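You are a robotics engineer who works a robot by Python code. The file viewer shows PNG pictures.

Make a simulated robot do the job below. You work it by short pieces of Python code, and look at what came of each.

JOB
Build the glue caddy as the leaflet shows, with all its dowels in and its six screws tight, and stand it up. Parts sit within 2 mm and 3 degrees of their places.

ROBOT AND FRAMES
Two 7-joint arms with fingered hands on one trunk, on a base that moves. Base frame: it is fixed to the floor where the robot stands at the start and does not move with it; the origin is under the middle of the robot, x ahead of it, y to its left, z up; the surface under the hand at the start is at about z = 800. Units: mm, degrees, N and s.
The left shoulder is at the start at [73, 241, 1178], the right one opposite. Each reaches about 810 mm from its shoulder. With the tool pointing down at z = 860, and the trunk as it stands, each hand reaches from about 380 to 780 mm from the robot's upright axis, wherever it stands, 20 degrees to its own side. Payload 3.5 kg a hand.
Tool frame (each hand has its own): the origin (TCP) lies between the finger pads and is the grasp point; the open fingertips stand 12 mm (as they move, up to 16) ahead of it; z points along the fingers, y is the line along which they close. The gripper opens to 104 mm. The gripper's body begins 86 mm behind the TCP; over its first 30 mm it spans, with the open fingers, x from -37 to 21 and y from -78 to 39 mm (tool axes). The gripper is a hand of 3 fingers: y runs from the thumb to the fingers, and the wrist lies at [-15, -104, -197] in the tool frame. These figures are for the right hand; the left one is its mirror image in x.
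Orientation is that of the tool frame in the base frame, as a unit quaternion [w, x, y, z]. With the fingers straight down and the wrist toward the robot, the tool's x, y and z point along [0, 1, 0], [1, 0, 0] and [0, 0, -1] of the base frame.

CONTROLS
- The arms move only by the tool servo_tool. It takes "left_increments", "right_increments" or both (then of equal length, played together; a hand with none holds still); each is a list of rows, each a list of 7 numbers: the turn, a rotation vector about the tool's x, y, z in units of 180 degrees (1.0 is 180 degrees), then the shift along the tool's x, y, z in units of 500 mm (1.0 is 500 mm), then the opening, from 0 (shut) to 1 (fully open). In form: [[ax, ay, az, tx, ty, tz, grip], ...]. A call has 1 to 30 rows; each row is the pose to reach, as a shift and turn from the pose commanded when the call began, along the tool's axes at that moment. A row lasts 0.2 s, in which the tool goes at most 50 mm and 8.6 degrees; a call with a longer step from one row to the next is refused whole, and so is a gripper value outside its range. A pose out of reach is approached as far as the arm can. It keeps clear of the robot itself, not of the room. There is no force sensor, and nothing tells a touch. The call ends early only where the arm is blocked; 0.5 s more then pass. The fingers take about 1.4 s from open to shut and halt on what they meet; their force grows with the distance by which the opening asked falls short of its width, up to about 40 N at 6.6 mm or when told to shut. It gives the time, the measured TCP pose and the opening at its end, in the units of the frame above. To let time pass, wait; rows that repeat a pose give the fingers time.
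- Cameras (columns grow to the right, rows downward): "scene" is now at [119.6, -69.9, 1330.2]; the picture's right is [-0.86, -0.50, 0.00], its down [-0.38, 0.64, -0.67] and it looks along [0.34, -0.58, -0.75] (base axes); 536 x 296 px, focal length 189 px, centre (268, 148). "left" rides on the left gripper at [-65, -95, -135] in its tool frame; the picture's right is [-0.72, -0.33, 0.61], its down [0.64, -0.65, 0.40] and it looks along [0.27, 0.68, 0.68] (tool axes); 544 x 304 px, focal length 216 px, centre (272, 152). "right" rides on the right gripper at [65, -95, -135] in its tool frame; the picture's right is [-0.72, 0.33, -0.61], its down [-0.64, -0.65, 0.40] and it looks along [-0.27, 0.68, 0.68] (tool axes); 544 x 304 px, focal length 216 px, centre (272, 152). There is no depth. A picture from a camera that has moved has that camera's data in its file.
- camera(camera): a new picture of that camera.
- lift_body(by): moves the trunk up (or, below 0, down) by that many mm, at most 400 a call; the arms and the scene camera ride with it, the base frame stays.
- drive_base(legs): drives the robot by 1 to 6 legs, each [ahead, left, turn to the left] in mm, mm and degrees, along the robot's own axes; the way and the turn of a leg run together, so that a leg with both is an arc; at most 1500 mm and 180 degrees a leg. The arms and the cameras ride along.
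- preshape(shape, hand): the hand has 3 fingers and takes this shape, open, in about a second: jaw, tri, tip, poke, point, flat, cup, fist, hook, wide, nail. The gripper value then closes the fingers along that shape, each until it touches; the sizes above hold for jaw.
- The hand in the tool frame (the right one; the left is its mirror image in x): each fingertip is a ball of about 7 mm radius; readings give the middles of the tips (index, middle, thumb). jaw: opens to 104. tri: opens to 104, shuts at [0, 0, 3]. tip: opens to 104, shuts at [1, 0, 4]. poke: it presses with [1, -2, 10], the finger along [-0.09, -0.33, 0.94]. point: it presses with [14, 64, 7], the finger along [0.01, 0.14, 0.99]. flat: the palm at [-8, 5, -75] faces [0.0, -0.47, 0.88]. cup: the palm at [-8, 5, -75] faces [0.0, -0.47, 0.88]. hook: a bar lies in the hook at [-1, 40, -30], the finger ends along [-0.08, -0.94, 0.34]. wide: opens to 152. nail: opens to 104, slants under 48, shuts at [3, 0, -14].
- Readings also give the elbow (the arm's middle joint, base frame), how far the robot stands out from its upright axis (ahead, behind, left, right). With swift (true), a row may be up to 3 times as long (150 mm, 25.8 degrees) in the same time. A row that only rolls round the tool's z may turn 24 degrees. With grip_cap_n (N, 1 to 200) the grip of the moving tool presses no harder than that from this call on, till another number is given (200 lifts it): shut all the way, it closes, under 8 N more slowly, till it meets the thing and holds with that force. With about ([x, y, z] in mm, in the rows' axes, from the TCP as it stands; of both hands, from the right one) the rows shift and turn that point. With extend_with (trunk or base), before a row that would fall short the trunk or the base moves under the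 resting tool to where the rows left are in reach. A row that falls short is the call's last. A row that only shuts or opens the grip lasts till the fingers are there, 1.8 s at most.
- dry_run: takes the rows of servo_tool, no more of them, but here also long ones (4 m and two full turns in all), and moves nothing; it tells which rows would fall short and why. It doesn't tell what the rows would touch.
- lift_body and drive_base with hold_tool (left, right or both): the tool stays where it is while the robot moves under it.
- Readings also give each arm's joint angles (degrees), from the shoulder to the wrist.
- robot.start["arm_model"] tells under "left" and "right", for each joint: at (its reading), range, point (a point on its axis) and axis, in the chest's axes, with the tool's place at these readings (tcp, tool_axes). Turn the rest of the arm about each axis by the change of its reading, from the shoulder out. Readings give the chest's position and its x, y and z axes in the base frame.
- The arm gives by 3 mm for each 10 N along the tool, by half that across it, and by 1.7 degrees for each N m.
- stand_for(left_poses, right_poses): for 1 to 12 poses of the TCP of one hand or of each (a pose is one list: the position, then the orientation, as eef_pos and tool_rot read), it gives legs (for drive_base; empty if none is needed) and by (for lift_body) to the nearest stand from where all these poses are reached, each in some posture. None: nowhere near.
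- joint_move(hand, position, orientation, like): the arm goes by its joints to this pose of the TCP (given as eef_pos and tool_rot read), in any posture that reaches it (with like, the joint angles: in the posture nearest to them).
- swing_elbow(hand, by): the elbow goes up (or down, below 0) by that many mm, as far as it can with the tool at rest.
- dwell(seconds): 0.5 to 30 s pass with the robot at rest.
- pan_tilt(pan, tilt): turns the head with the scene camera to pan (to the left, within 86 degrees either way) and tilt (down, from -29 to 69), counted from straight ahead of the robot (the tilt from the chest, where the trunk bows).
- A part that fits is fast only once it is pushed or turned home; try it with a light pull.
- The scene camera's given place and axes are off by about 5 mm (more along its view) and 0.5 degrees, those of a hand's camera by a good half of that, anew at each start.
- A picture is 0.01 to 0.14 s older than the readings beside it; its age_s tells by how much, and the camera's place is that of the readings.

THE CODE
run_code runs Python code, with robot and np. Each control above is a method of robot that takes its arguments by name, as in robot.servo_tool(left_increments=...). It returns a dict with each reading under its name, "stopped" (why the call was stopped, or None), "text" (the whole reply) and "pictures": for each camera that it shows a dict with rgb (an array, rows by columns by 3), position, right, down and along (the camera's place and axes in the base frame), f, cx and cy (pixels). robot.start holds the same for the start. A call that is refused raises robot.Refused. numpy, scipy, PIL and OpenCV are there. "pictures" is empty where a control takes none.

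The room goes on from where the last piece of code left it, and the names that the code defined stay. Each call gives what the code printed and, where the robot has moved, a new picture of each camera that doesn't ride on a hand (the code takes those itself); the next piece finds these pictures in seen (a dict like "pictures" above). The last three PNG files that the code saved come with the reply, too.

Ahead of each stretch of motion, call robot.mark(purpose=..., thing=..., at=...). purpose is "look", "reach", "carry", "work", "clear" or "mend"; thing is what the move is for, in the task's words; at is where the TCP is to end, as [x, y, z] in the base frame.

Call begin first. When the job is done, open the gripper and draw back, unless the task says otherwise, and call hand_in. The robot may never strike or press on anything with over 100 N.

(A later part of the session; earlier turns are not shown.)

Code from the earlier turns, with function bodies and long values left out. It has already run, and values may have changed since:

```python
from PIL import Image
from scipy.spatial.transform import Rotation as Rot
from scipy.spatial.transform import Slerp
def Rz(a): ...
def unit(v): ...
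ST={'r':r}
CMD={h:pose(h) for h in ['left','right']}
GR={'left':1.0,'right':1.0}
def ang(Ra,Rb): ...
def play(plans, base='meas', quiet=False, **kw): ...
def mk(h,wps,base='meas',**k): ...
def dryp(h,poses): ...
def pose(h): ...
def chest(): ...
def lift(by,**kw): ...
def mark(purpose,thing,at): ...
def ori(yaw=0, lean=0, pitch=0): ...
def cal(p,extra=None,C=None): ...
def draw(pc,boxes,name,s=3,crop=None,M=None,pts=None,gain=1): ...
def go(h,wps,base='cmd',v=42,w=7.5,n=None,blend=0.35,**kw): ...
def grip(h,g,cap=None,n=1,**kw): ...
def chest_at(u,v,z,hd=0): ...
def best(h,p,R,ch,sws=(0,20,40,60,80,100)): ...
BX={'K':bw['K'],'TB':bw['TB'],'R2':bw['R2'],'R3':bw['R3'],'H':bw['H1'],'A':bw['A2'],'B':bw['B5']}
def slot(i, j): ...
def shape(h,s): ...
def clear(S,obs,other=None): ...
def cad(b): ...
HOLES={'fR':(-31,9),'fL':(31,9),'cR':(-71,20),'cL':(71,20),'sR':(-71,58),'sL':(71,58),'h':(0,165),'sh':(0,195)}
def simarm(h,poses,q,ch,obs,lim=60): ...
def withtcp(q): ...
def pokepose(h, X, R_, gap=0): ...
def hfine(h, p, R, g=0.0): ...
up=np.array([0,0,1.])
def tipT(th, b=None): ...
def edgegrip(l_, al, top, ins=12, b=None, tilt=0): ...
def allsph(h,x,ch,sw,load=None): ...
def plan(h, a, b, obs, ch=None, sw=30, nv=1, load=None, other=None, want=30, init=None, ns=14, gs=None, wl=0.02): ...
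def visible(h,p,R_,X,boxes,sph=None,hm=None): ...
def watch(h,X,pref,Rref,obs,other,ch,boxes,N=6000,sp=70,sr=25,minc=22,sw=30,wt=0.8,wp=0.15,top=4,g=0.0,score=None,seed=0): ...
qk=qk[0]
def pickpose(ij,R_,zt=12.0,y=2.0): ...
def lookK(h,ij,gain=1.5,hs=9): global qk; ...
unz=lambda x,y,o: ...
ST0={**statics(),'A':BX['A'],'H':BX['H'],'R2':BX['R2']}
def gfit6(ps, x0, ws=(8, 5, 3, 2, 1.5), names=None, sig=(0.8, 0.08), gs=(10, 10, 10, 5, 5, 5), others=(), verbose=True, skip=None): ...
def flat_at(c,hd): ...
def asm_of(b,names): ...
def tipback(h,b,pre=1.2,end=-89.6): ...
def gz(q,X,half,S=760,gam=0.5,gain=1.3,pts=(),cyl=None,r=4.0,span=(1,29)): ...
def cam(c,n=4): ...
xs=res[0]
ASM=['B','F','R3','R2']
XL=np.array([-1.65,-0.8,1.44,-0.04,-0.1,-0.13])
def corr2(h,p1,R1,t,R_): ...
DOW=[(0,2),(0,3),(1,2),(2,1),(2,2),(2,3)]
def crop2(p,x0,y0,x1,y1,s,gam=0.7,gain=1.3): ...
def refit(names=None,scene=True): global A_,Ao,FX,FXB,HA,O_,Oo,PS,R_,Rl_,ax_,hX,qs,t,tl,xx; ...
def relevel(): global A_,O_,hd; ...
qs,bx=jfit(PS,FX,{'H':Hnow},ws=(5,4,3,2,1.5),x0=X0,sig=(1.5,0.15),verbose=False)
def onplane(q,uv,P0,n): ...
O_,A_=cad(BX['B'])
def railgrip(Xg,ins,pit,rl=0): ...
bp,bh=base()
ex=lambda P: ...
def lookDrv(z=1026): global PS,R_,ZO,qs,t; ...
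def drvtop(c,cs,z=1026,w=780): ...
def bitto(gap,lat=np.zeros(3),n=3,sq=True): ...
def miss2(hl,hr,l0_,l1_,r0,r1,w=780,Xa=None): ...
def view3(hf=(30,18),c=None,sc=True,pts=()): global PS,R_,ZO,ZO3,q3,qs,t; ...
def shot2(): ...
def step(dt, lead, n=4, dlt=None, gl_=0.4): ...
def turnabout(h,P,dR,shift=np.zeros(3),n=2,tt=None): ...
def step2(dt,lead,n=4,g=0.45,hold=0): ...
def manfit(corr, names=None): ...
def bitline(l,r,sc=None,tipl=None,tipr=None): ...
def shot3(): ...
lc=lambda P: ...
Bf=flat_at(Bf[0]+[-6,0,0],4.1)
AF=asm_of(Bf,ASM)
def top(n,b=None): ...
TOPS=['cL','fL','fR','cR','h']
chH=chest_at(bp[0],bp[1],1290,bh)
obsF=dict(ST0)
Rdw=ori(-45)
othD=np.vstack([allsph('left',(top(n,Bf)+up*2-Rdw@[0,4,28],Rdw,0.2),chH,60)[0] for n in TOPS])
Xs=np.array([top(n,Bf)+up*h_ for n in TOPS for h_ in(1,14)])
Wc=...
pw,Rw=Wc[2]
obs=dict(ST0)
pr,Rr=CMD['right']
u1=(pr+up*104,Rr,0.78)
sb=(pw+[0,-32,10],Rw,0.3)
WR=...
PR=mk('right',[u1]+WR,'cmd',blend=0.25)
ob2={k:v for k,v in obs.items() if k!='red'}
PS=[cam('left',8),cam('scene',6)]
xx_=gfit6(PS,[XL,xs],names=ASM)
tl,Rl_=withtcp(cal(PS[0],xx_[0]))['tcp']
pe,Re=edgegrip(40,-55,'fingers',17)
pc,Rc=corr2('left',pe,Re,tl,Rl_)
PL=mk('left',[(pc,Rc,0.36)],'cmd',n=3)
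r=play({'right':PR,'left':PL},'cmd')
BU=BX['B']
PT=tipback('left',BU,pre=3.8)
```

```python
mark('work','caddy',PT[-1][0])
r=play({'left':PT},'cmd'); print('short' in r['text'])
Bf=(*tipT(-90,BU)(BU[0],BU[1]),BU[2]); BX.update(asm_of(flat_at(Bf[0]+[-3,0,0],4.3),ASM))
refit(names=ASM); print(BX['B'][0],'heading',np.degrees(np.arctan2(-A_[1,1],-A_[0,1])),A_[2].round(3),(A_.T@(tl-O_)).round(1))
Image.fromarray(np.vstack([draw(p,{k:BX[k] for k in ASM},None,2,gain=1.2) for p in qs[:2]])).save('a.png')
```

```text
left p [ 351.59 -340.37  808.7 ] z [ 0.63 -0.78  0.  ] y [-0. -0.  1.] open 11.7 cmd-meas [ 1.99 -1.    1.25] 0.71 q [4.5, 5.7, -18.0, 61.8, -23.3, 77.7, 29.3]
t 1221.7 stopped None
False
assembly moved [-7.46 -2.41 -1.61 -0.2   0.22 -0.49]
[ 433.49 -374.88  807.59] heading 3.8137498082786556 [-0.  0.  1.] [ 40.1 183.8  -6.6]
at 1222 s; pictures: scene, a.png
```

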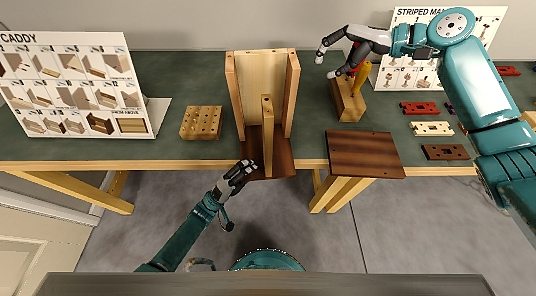

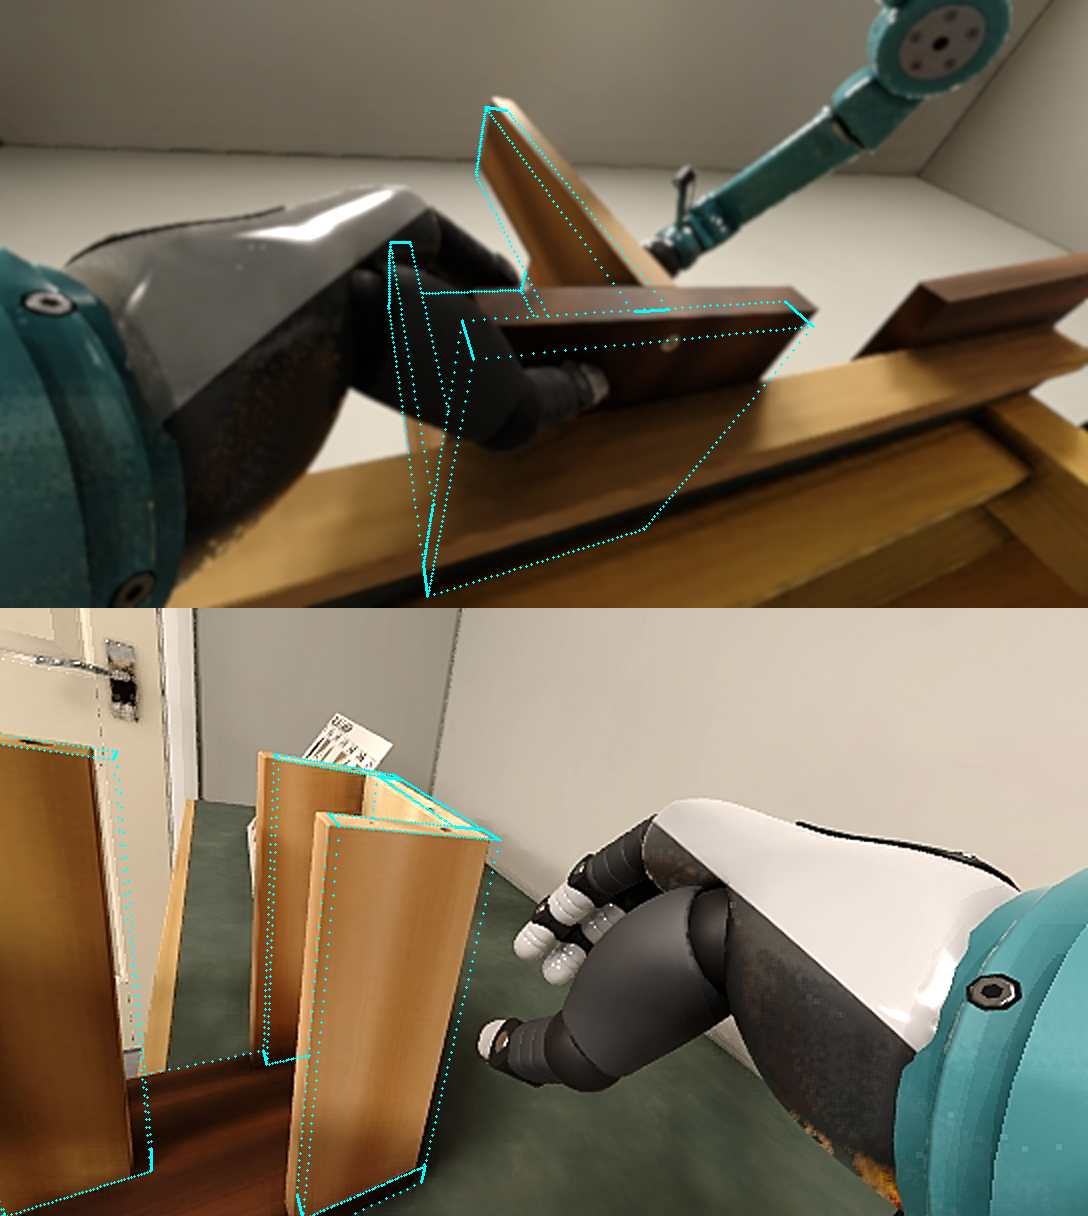

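```python
BX.update(asm_of(flat_at([424,-376],3.8),ASM))
refit(names=ASM); print(BX['B'][0],'heading',np.degrees(np.arctan2(-A_[1,1],-A_[0,1])),A_[2].round(3),(A_.T@(tl-O_)).round(1))
Image.fromarray(np.vstack([draw(p,{k:BX[k] for k in ASM},None,2,gain=1.2) for p in qs[:2]])).save('a.png'); print(ST['r']['left_fingertips'])
```

```text
assembly moved [ 0.43 -0.16  0.25 -0.    0.65  1.27]
[ 424.43 -376.16  809.45] heading 5.067631681069755 [0.   0.01 1.  ] [ 42.2 172.9  -9. ]
[[-5.2, 14.8, 6.0], [10.9, 16.3, 5.0], [-9.8, -10.8, 0.6]]
at 1222 s; pictures: a.png
```

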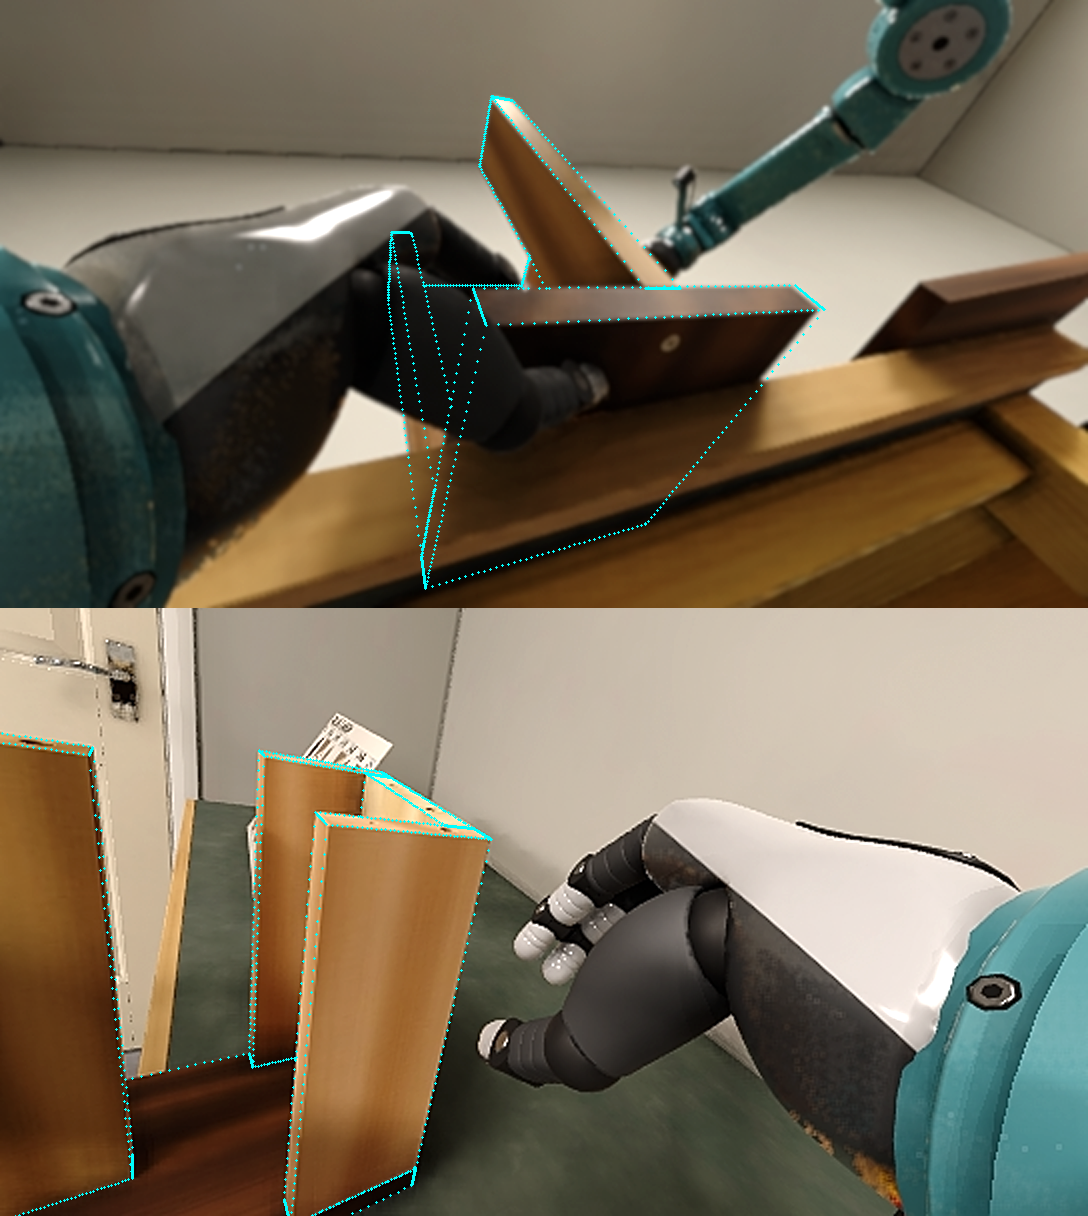

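```python
BX.update(asm_of(flat_at(BX['B'][0],5.07),ASM)); O_,A_=cad(BX['B']); offL=CMD['left'][0]-tl
pl,Rl0=CMD['left']; _,Re=edgegrip(0,-55,'fingers',0); mid=np.array([11.3,9.5,4.0])
pp0=O_+A_@[0,217,-8.5]-Re@mid+offL*[1,1,0]+[0,0,-0.5]
GR['left']=0.45
PL=mk('left',[(pl+A_[:,1]*62+up*1,Re,0.45),(pp0+A_[:,1]*12,Re,0.05)],'cmd',blend=0.2,n=7); GR['left']=0
PL+=[(pp0-A_[:,1]*d,Re,0.05) for d in(-5,2,11,21,31,39,43)]
dryp('left',PL); obs=dict(ST0); obs.update({k:BX[k] for k in ASM})
print([round(clear(hfine('left',*x),{'t':obs['table']})['t']) for x in PL]); print([round(min(clear(hfine('left',*x),{k:obs[k] for k in ASM}).values())) for x in PL]); simarm('left',PL,np.array(ST['r']['left_joint angles']),chest(),ST0)
```

```text
every row is in reach
left fingertips at the last pose, as now bent (base frame): [[177.0, -496.0, 815.0], [192.0, -490.0, 816.0], [171.0, -493.0, 789.0]]
[20, 38, 56, 70, 69, 67, 66, 59, 52, 43, 34, 24, 16, 13]
[13, 13, 14, 17, 12, 13, 14, 7, 0, -9, -15, -15, -15, -15]
 n 14 err 0.0 jm 23 [  5.  -0. -20.  57. -25.  78.  24.] sw -3 elbow [  34. -153.  881.] {'table': (25, 13)}
at 1222 s; pictures: scene
```

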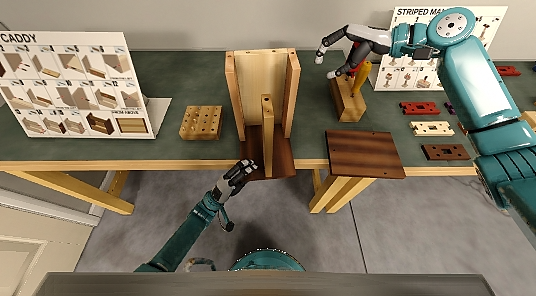

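```python
mark('mend','caddy',PL[-1][0])
grip('left',0.45)
r=play({'left':PL},'cmd'); print('short' in r['text'],ST['r']['left_fingertips'])
BX.update(asm_of(flat_at(BX['B'][0]-A_[:,1]*42,5.07),ASM))
refit(names=ASM); print(BX['B'][0],'heading',np.degrees(np.arctan2(-A_[1,1],-A_[0,1])),A_[2].round(3),(A_.T@(tl-O_)).round(1))
Image.fromarray(np.vstack([draw(p,{k:BX[k] for k in ASM},None,2,gain=1.2) for p in qs[:2]])).save('a.png')
```

```text
left p [ 353.03 -341.31  808.3 ] z [ 0.63 -0.77 -0.  ] y [0. 0. 1.] open 45.9 cmd-meas [ 0.54 -0.07  1.65] 0.29 q [4.5, 5.5, -17.9, 61.8, -22.9, 77.5, 29.5]
t 1223.0 stopped None
tips [[-6.1, 31.2, 4.0], [10.9, 31.6, 4.0], [-0.7, -31.8, 2.9]]
left p [ 343.58 -388.61  797.3 ] z [ 0.64 -0.77  0.  ] y [-0. -0.  1.] open 4.6 cmd-meas [1.4 0.9 2.4] 0.49 q [7.0, 3.0, -26.7, 56.0, -17.7, 77.1, 20.4]
t 1226.3 stopped None
False [[-5.1, 8.8, 3.8], [11.3, 8.8, 4.1], [0.2, -10.3, 2.1]]
assembly moved [ 0.91 -1.06 -0.99  0.16 -0.06  0.96]
[ 467.17 -373.51  808.21] heading 6.0347340097608635 [ 0. -0.  1.] [ -1.5 228.2 -16.6]
at 1226 s; pictures: scene, a.png
```

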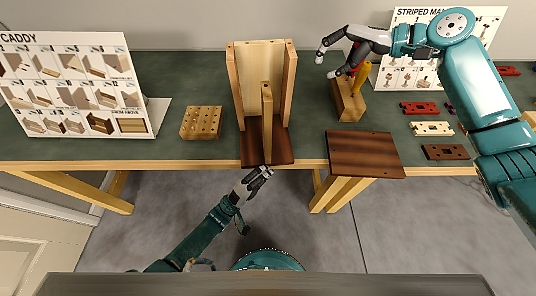

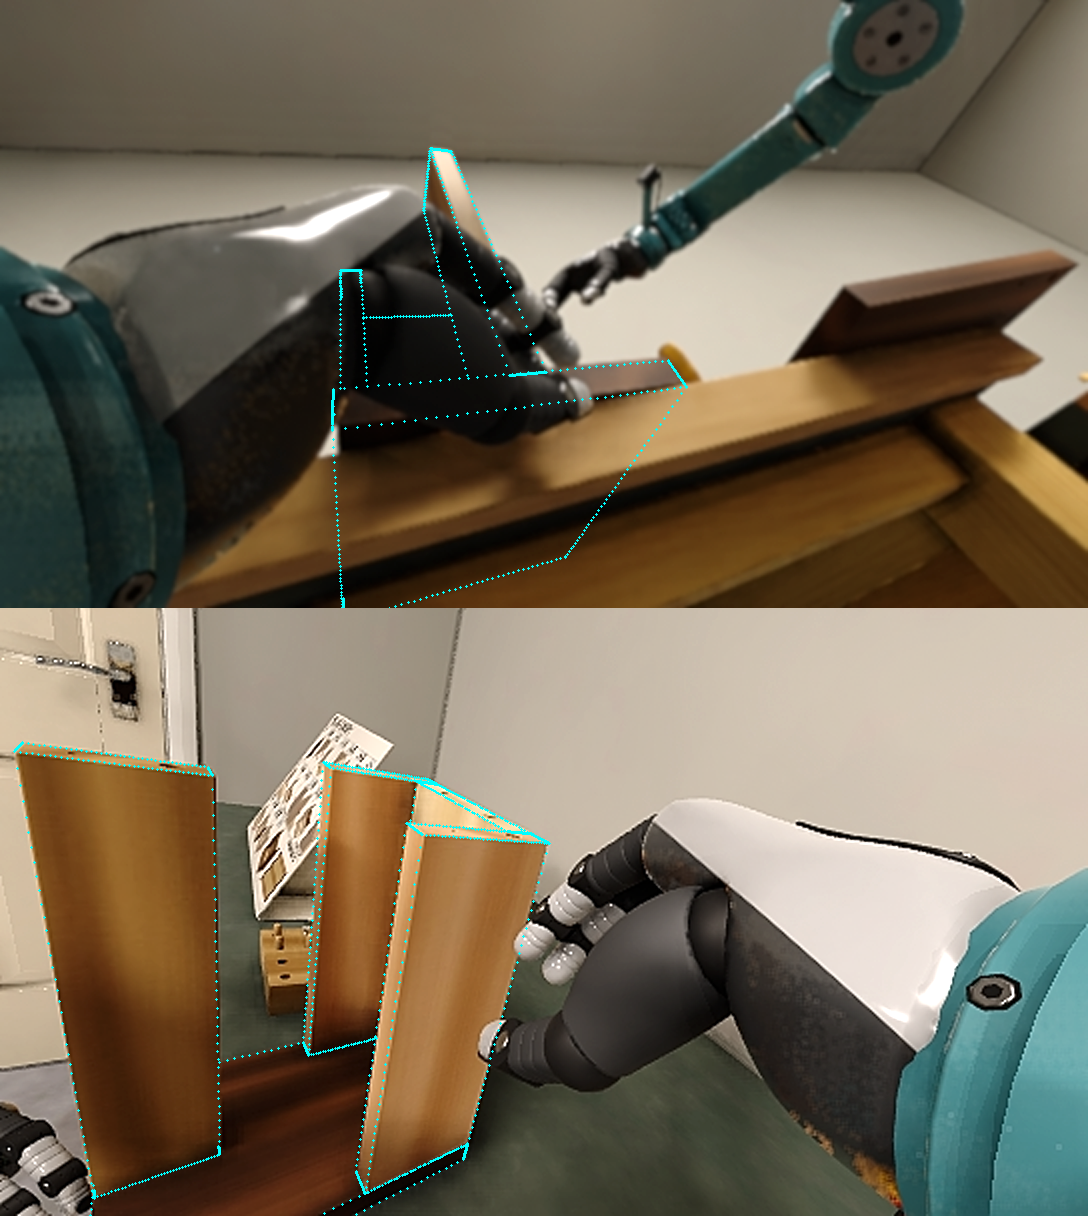

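```python
BX.update(asm_of(flat_at(BX['B'][0],6.03),ASM)); O_,A_=cad(BX['B']); FX={k:BX[k] for k in ASM}
obs=dict(ST0); obs.update(FX)
pl,Rl0=CMD['left']; Rdw=ori(-45); pre=(pickpose((2,2),Rdw,12.5)+up*55,Rdw,0.05); s1=(pl+A_[:,1]*22+up*8+A_[:,0]*12,Rl0,0.05); sl=Slerp([0,1],Rot.from_matrix([Rl0,Rdw])); print(ang(Rl0,Rdw))
WL=plan('left',s1,pre,obs,want=32,sw=30,init=[(np.array([325,-290,880.]),sl(0.35).as_matrix(),0.05),(np.array([420,-195,925.]),sl(0.75).as_matrix(),0.05)],ns=18)
PL=mk('left',[s1]+WL,'cmd'); simarm('left',PL,np.array(ST['r']['left_joint angles']),chest(),obs); dryp('left',PL)
print([round(min(clear(hfine('left',*x),obs).values())) for x in PL])
```

```text
90.1059847786843
via [([296.0, -297.0, 877.0], 0), ([420.0, -195.0, 926.0], 0)] viol 0.1
 n 14 err 0.0 jm 13 [ 76.  49. -72.  85.  84. -53. -14.] sw 80 elbow [ 228.   68. 1109.] {'table': (45, 0), 'Kp': (57, 13), 'B': (36, 0), 'H': (48, 0)}
every row is in reach
left fingertips at the last pose, as now bent (base frame): [[445.0, -344.0, 900.0], [460.0, -337.0, 900.0], [442.0, -323.0, 901.0]]
[20, 29, 39, 51, 59, 65, 75, 88, 85, 74, 62, 52, 46, 43]
at 1226 s; pictures: scene
```

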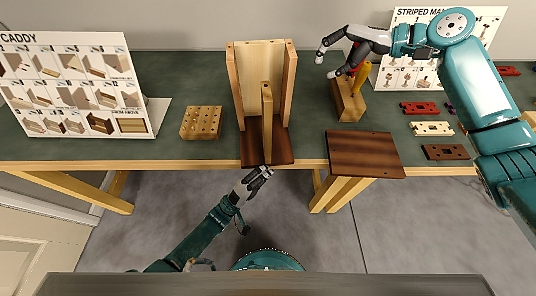

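```python
othD=np.vstack([allsph('left',(top(n)+up*2-Rdw@[0,4,28],Rdw,0.2),chH,60)[0] for n in TOPS])
Xs=np.array([top(n)+up*h_ for n in TOPS for h_ in(1,14)])
Wc=watch('right',Xs,np.array([550,-500,1025.]),Rw,obs,othD,chH,list(FX.values()),N=3000,sp=30,sr=12,top=3,minc=26,sw=70,wt=0.8,score=lambda c:abs(c['position'][2]-1130)*0.8+abs(c['position'][0]-490)*0.5)
pw,Rw=Wc[0]; print(best('right',pw,Rw,chH)[:2])
PR=mk('right',[(pw,Rw,0.1)],'cmd',n=6); print([round(min(clear(hfine('right',*x),obs).values())) for x in PR])
mark('reach','dowel',pickpose((2,2),Rdw,12.5))
r=play({'left':PL,'right':PR},'cmd'); print('short' in r['text'])
r=lift(100,hold_tool='both'); shape('left','tri')
offK=np.array([-3.5,0.7,0.5])
r=go('left',[(pickpose((2,2),Rdw,12.5)+up*30+offK*0.5,Rdw,0.16)],n=5)
EMPTY=[(0,0),(0,1),(1,0),(2,0),(2,1)]
t,R_=lookK('left',(2,2),hs=20)
```

```text
275 tcp [ 542. -496. 1011.] z [-0.17  0.54 -0.82] y [0.71 0.65 0.28] cam [ 453. -595. 1129.] dist 246 turn 9
276 tcp [ 538. -497. 1006.] z [-0.18  0.52 -0.83] y [0.73 0.63 0.24] cam [ 449. -590. 1129.] dist 242 turn 12
277 tcp [ 546. -497. 1016.] z [-0.14  0.59 -0.8 ] y [0.73 0.6  0.32] cam [ 451. -597. 1128.] dist 248 turn 7
[(51, 60, array([ 63.,  28., -54.,  55., 111., -57., -35.])), (45, 100, array([  83.,   32., -100.,   55.,  -22.,   44.,  127.]))]
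[50, 45, 41, 36, 31, 29]
left p [ 538.9  -149.84  900.8 ] z [-0. -0. -1.] y [ 0.71 -0.71  0.  ] open 5.8 cmd-meas [-1.25  1.79  1.9 ] 0.26 q [83.8, 50.1, -83.9, 84.8, 89.7, -47.8, -13.9]
right p [ 541.88 -496.38 1011.8 ] z [-0.17  0.55 -0.82] y [0.71 0.64 0.28] open 8.2 cmd-meas [-0.12  0.17 -0.63] 0.41 q [64.8, 31.0, -37.2, 75.6, 95.1, -67.5, -13.0]
t 1229.9 stopped None
False
chest [ -22.31 -382.36 1286.1 ] pitch 4.2 [-380.0, 374.0] stopped None
tri 94.2 [[-7.5, 58.9, 2.7], [9.6, 57.9, 5.5], [0.0, -58.0, 1.8]]
left p [ 537.03 -148.64  879.5 ] z [-0. -0. -1.] y [ 0.71 -0.71  0.  ] open 22.5 cmd-meas [-1.13  0.94 -1.55] 0.16 q [67.9, 38.8, -84.9, 62.9, 96.4, -36.8, -31.7]
t 1234.5 stopped None
left [-0.41 -1.6   3.91 -0.32 -0.2  -0.41] [(85, 0.22), (8, 0.15), 0]
slot in tool [ 0.4  -2.21 43.22] cmd-true [-4.39  3.35 -0.49] [[-7.7, 16.8, 4.1], [9.5, 17.3, 3.6], [0.6, -18.6, 3.7]]
at 1235 s; pictures: scene, a.png, b.png
```

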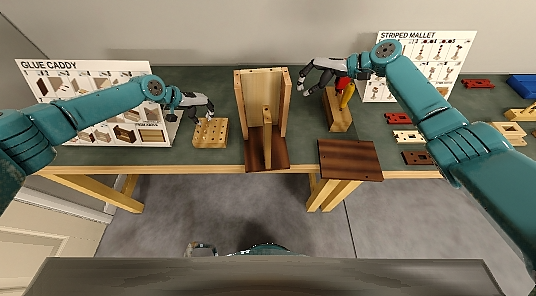

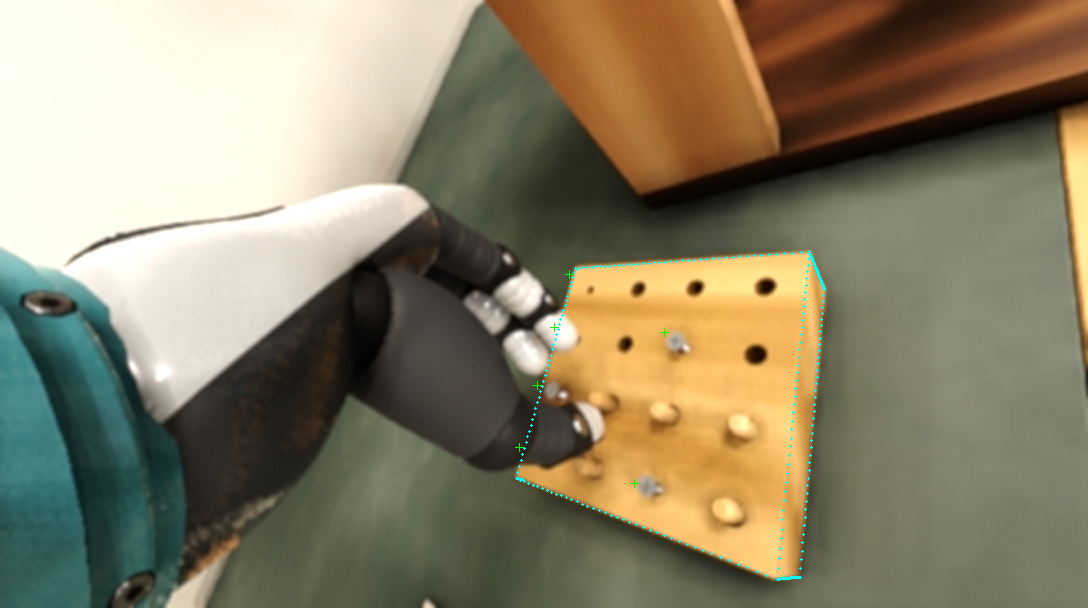

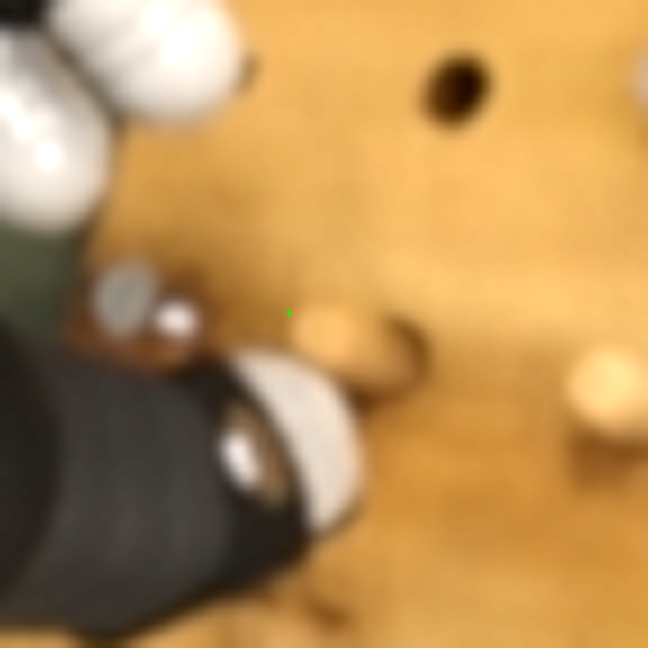

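```python
def pickd(ij,Rk=None):
    global offK
    Rk=Rdw if Rk is None else Rk; t,R_=qk['tcp']; offK=CMD['left'][0]-t
    pc,Rc=corr2('left',pickpose(ij,Rk,12.5),Rk,t,R_)
    go('left',[(pc+up*17,Rc,0.16),(pc,Rc,0.16)],n=4,quiet=True)
    r=grip('left',0.0,cap=5,quiet=True); print(r['left_opening'])
    mark('carry','dowel',NEXT)
    r=play({'left':[(pc+up*d,Rc,0) for d in(3,10,18,27,36)]},'cmd',quiet=True); print(r['left_opening'],r['left_fingertips'])
    EMPTY.append(ij); DOW.remove(ij)
    p=cam('left',6); Image.fromarray(crop2(p,220,130,360,270,5,0.7,1.3)).save('a.png')
NEXT=top('cL')+up*20
pickd((2,2))
```

```text
tips [[-9.1, 7.3, 5.1], [9.5, 6.5, 4.4], [0.0, -10.0, 2.9]]
0.0
0.0 [[-7.1, 1.8, 3.5], [8.1, 2.1, 3.8], [0.8, -3.5, 2.3]]
at 1238 s; pictures: scene, a.png
```

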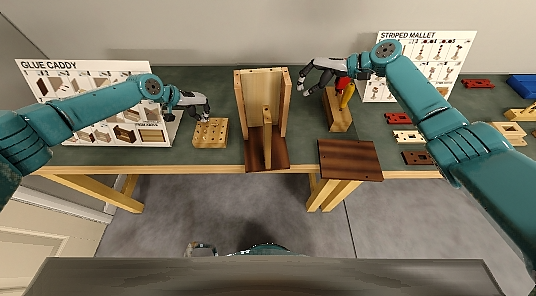

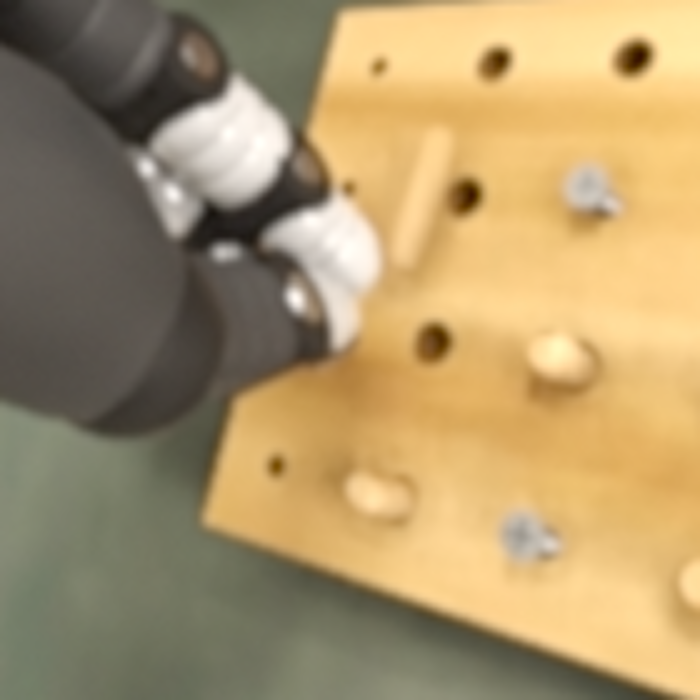

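```python
t,R_=lookK('left',(2,1),hs=9)
im,ZK=gz(qk,slot(2,1)+[12,5,4],26,S=780,gam=0.9,gain=1.15,pts=[slot(2,1),slot(2,2),slot(3,1),slot(3,0)]); Image.fromarray(im).save('b.png')
ps_=cal(cam('scene',8),xs); Image.fromarray(gz(ps_,slot(2,1),18,S=720,gam=0.9,gain=1.1)[0]).save('c.png')
```

```text
left [-2.44 -1.9   3.91 -0.28 -0.22 -0.47] [(81, 0.17), (10, 0.16), 0]
slot in tool [-21.5   24.25  47.53] cmd-true [-4.28  2.62  0.33] [[-7.1, 1.8, 3.5], [8.1, 2.1, 3.8], [0.8, -3.5, 2.3]]
at 1238 s; pictures: a.png, b.png, c.png
```

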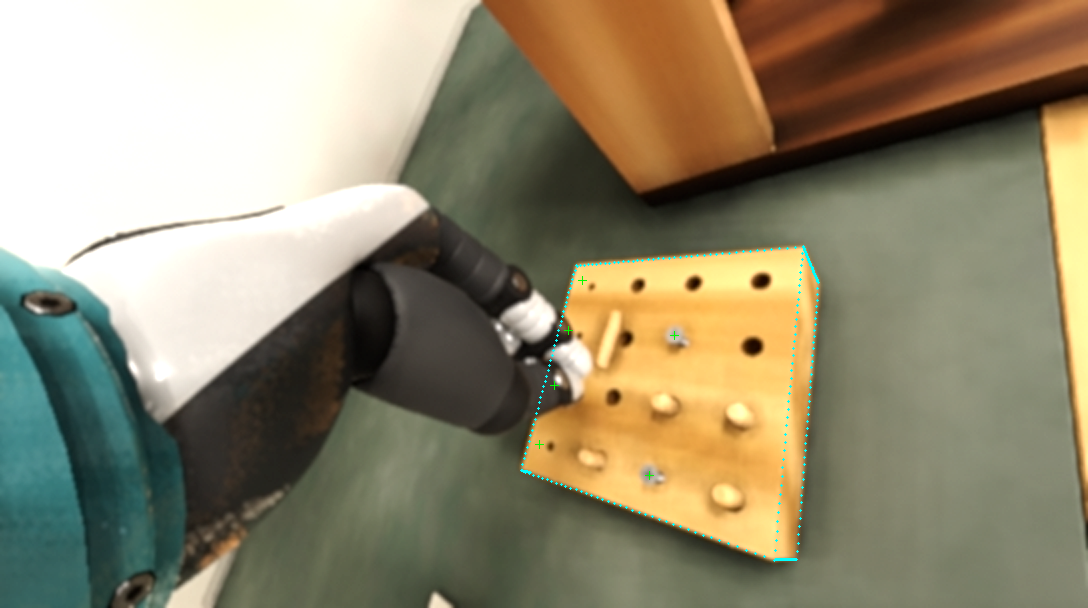

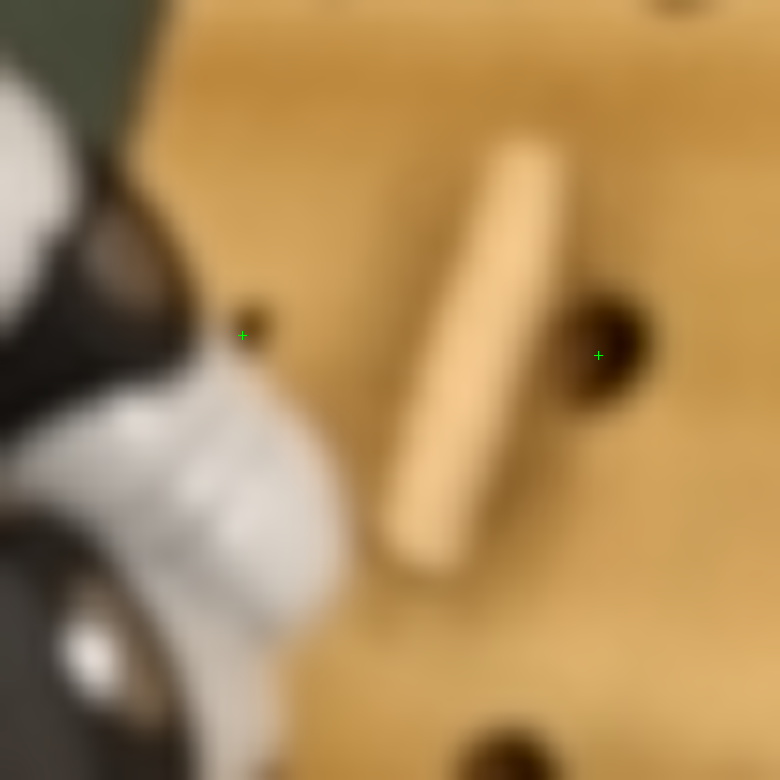

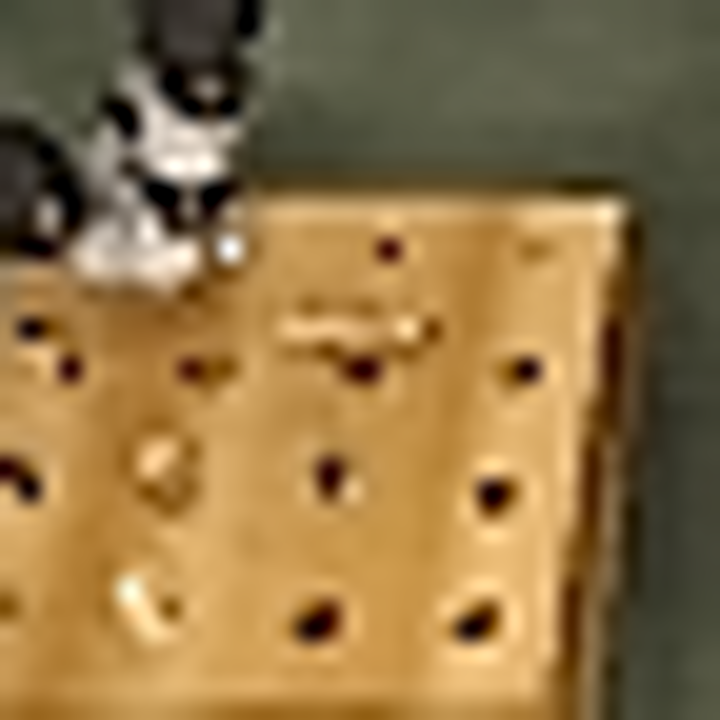

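```python
E=[onplane(qk,unz(*p,ZK),np.array([0,0,839.2]),up) for p in((530,142),(421,568))]; print(np.round(E,1),np.linalg.norm(E[0]-E[1]))
dc=(E[0]+E[1])/2; da=unit(E[1]-E[0]); ywd=np.degrees(np.arctan2(-da[0],da[1])); print(dc,ywd)
Rn=ori(ywd); gp=dc+da*3.5; pn=np.array([gp[0],gp[1],835.2])-Rn@[-2.8,0,-6.5]; print(pn,best('left',pn,Rn,chest())[:2])
def sidepose(X,yaw,pit=0):
    z=Rz(yaw)@[1,0,0]; x=up; R_=np.array([x,np.cross(z,x),z]).T; return X-R_@[-21.3,-1,-10.5],R_
for n in('cL','h'):
  for yw_ in(0,-25,-50,-75):
    p_,R_s=sidepose(top(n)+up*2,yw_); print(n,yw_,best('left',p_,R_s,chest())[:2],round(allsph('left',(p_,R_s,0.1),chest(),60)[1]),{k:round(v) for k,v in clear(hfine('left',p_,R_s,0.1),obs).items() if v<40},visible('left',p_,R_s,[top(n),top(n)+up*10],list(FX.values()))[0],round(ang(R_s,Rn)))
```

```text
[[ 546.1 -193.2  839.2]
 [ 546.5 -162.5  839.2]] 30.671792626653783
[ 546.33 -177.82  839.2 ] -0.7653906566299028
[ 546.41 -171.52  828.7 ] [(54, 80, array([ 58.,  31., -79.,  68.,  33., -45.,  55.])), (50, 60, array([ 47.,  27., -57.,  68.,  25., -50.,  42.]))]
cL 0 [(40, 40, array([ 30.,  26., -37., 104.,  24., -18., -78.])), (40, 60, array([ 43.,  37., -56., 104., -18., -17., -22.]))] 404 {'F': 7, 'R2': 6} [False False] 120
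cL -25 [(56, 60, array([ 45.,  37., -49.,  88., -44.,  26.,   8.])), (56, 80, array([ 61.,  44., -75.,  88.,   1.,  21., -26.]))] 457 {'F': 7, 'R2': 3} [False False] 135
cL -50 [(50, 80, array([ 68.,  32., -76.,  56., -12.,  65., -13.])), (48, 100, array([ 79.,  33., -99.,  56.,  10.,  64., -24.]))] 539 {'F': 8, 'R2': 4} [False False] 151
cL -75 [] 626 {'leaflet': 30, 'F': 11, 'R2': 6} [False False] 169
h 0 [(18, 0, array([  1.,   2., -31., 126.,  11., -33., -99.])), (18, 20, array([ 11.,  16., -43., 126., -10., -33., -65.]))] 316 {'H': 8} [False False] 120
h -25 [(24, 20, array([  12.,   15.,  -25.,  120.,   68.,  -40., -131.])), (24, 20, array([  12.,   15.,  -25.,  120., -112.,   40.,   49.]))] 342 {'H': 6} [False False] 135
h -50 [(42, 40, array([ 30.,  27., -33., 102., -67.,  52.,  22.])), (42, 60, array([ 42.,  38., -53., 102., -46.,  39.,  10.]))] 410 {'H': 4} [False False] 151
h -75 [(46, 80, array([ 67.,  32., -80.,  75., -17.,  69., -11.])), (44, 100, array([  81.,   32., -103.,   75.,    3.,   68.,  -24.]))] 495 {'R2': 37, 'H': 6} [False False] 169
at 1238 s; pictures: none, as the robot has not moved
```

```python
gp=dc-da*3.0; pn=np.array([gp[0],gp[1],835.2])-Rn@[-2.8,0,-6.5]
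tpL=np.array([15.2,-1,-10.5]); axL=np.array([1.,0,0])
def sidepose(X,yaw):
    z=Rz(yaw)@[1,0,0]; x=-up; R_=np.array([x,np.cross(z,x),z]).T; return X-R_@tpL,R_
for yw_ in(-60,-75,-90,-105):
    p_,R_s=sidepose(top('cL')+up*0,yw_); S=hfine('left',p_+R_s@[0,0,-14],R_s,0.05)[7:] ; print(yw_,best('left',p_,R_s,chest())[:2],round(allsph('left',(p_,R_s,0.1),chest(),60)[1]),{k:round(v) for k,v in clear(S[7:],obs).items() if v<60},visible('left',p_,R_s,[top('cL'),top('cL')+up*10],list(FX.values()))[0],round(ang(R_s,Rn)))
```

```text
-60 [(36, 20, array([ 20.,  13., -20.,  98.,  18., -18.,  90.])), (31, 40, array([ 28.,  25., -37.,  98., -18., -18., 141.]))] 425 {'F': 12, 'R2': 6} [False False] 94
-75 [(55, 80, array([ 56.,  42., -76.,  89.,  99.,  15.,  54.])), (49, 40, array([ 30.,  26., -31.,  89.,  82., -14.,  44.]))] 453 {'F': 13, 'R2': 7} [False False] 91
-90 [(47, 40, array([ 37.,  25., -30.,  76., 117., -34.,  10.])), (47, 100, array([  74.,   40., -100.,   76.,   51.,   29.,  115.]))] 494 {'F': 14, 'R2': 8} [False False] 90
-105 [(37, 40, array([ 49.,  21., -32.,  54., 127., -57.,  -1.])), (36, 20, array([ 45.,  13., -13.,  54., 107., -65.,   4.]))] 543 {'F': 15, 'R2': 8} [False False] 91
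at 1238 s; pictures: none, as the robot has not moved
```

```python
mark('mend','dowel',pn)
shape('left','nail')
offK=np.array([-4.2,1.5,0.5])
r=go('left',[(pn+offK+up*26,Rn,0.19)],n=7)
def lookLy(pts=()):
    global ZK,t,R_
    t,R_=lookK('left',(2,1),hs=9); im,ZK=gz(qk,dc,30,S=780,gam=0.9,gain=1.15,pts=[E[0],E[1]]); Image.fromarray(im).save('b.png'); print('grip point in tool',(R_.T@(gp-t)).round(1))
lookLy()
```

```text
nail 95.8 [[-1.8, 54.4, 4.3], [9.0, -5.0, -45.7], [-0.1, -56.2, 3.1]]
left p [ 543.18 -178.58  854.9 ] z [ 0. -0. -1.] y [ 1.   -0.01  0.  ] open 27.3 cmd-meas [-1.06  2.06  0.3 ] 0.26 q [64.1, 33.3, -86.4, 73.8, 34.9, -47.1, 61.0]
t 1241.3 stopped None
left [ 0.52 -3.12  3.35 -0.3  -0.3  -0.29] [(84, 0.25), (6, 0.18), 0]
slot in tool [-0.41 -8.13 19.42] cmd-true [-5.39  2.56  0.52] [[-2.0, 20.1, -14.4], [9.7, -3.9, -46.1], [-1.8, -22.4, -15.0]]
grip point in tool [-1.7 -1.3 15.5]
at 1242 s; pictures: scene, a.png, b.png
```

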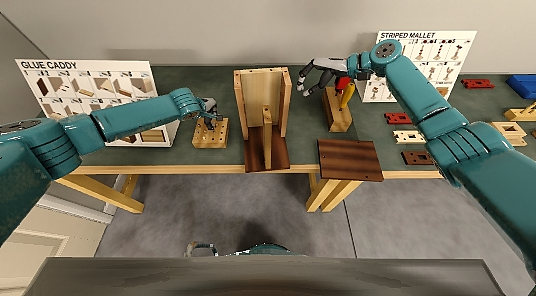

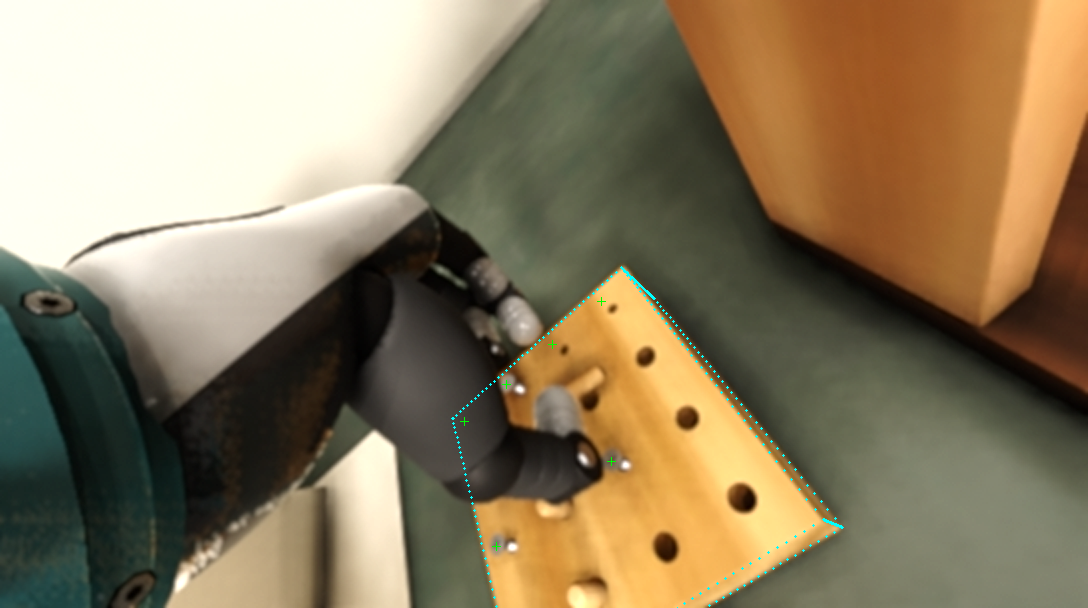

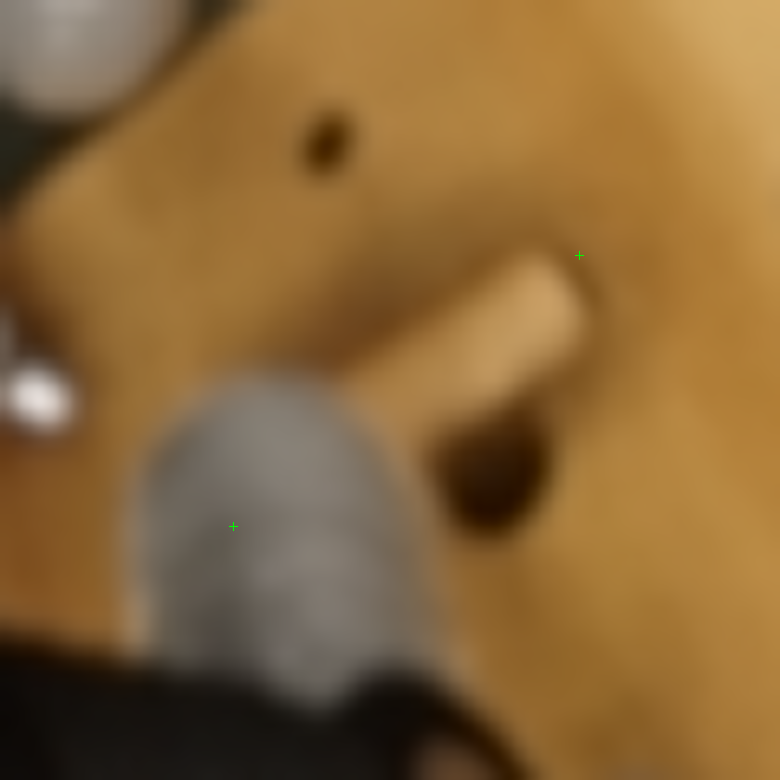

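```python
gp=gp+da*1.0; pn=np.array([gp[0],gp[1],835.2])-Rn@[-2.8,-1.0,-6.6]
pc,Rc=corr2('left',pn,Rn,t,R_)
r=go('left',[(pc+up*12,Rc,0.15),(pc,Rc,0.15)],n=4); print(ST['r']['left_fingertips'])
r=grip('left',0.0,cap=5)
lookLy()
```

```text
left p [ 544.83 -174.59  832.1 ] z [-0.01 -0.   -1.  ] y [ 1.   -0.02 -0.01] open 15.8 cmd-meas [-2.88  0.12 -2.98] 0.3 q [63.4, 31.5, -88.4, 68.8, 35.6, -42.9, 60.3]
t 1242.7 stopped None
[[-3.4, 14.9, -14.4], [9.7, -3.9, -46.1], [-2.3, -14.6, -15.5]]
left p [ 542.42 -175.01  830.  ] z [-0.01  0.   -1.  ] y [ 1.   -0.02 -0.01] open 2.8 cmd-meas [-0.46  0.54 -0.88] 0.14 q [63.3, 31.5, -88.5, 68.8, 35.6, -42.9, 60.3]
t 1244.3 stopped None
tips [[-3.6, 6.8, -13.4], [9.4, -4.2, -51.8], [-1.6, -11.9, -16.1]]
left [ 0.36 -3.01  2.75 -0.34 -0.35 -0.33] [(90, 0.24), (6, 0.17), 0]
slot in tool [-4.07 -8.01 -4.57] cmd-true [-5.64  1.02 -1.49] [[-3.6, 6.8, -13.4], [9.4, -4.2, -51.8], [-1.6, -11.9, -16.1]]
grip point in tool [-4.3 -1.2 -8.6]
at 1244 s; pictures: scene, a.png, b.png
```

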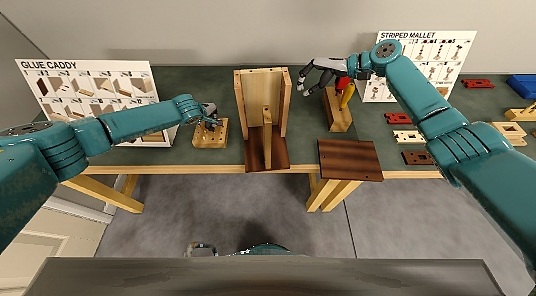

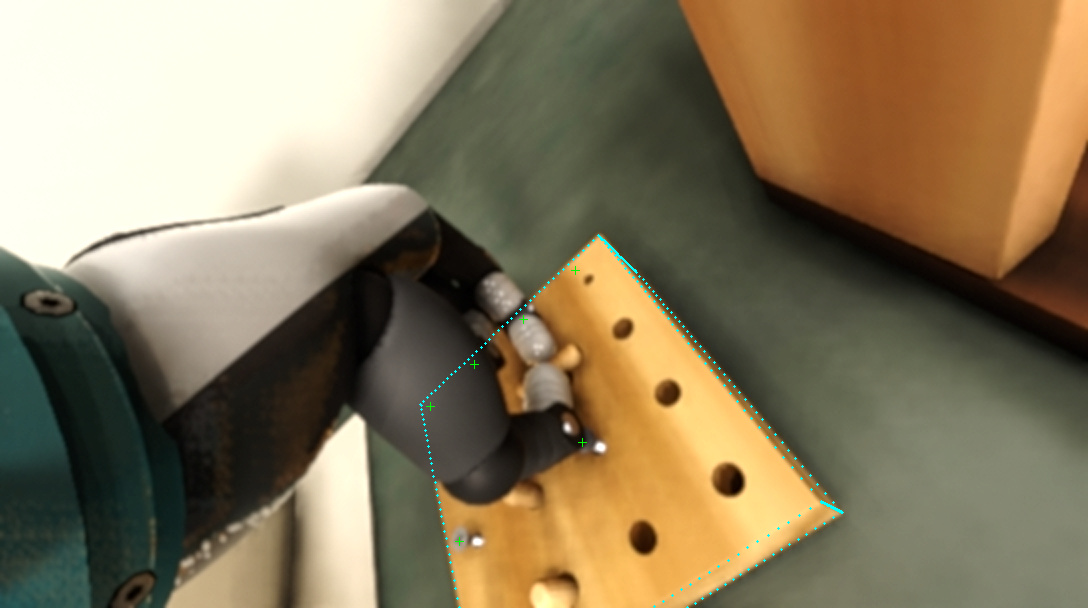

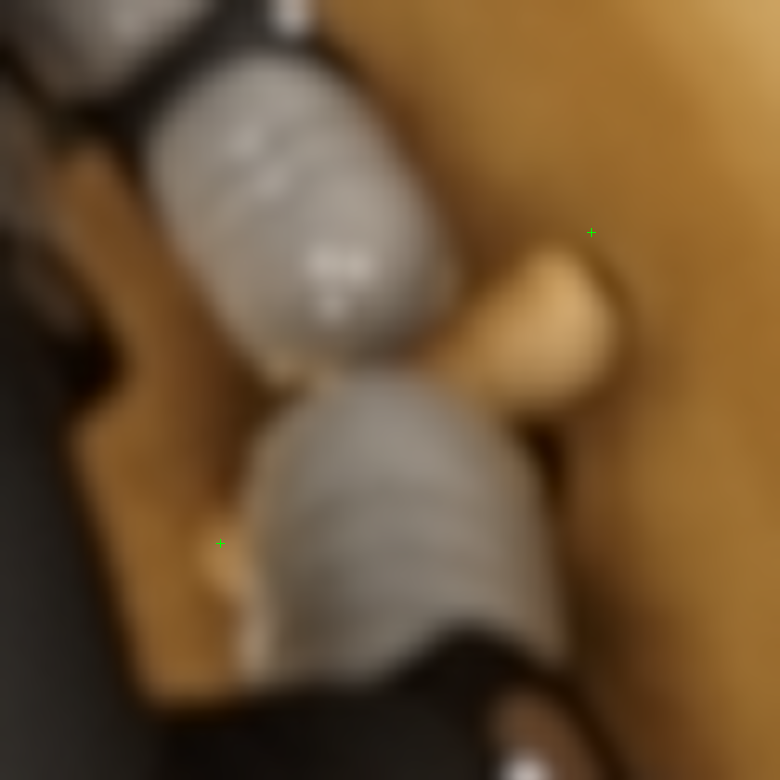

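```python
pc,Rc=CMD['left']
r=play({'left':[(pc+up*d,Rc,0) for d in(-2,-3.5,-3.5,-3.5)]},'cmd'); print(ST['r']['left_fingertips'])
lookLy()
```

```text
left p [ 542.94 -173.62  830.2 ] z [-0.01 -0.   -1.  ] y [ 1.   -0.02 -0.01] open 2.4 cmd-meas [-0.99 -0.85 -4.58] 0.31 q [63.2, 31.3, -88.4, 68.2, 36.0, -42.5, 59.8]
t 1245.3 stopped None
[[-3.6, 6.8, -13.4], [9.1, -2.7, -57.1], [-1.6, -12.2, -16.2]]
left [-0.1  -3.55  2.58 -0.37 -0.35 -0.44] [(89, 0.31), (6, 0.26), 0]
slot in tool [-3.97 -8.52 -4.77] cmd-true [-6.14  1.17 -4.75] [[-3.6, 6.8, -13.4], [9.1, -2.7, -57.1], [-1.6, -12.2, -16.2]]
grip point in tool [-4.2 -1.8 -8.8]
at 1245 s; pictures: scene, a.png, b.png
```

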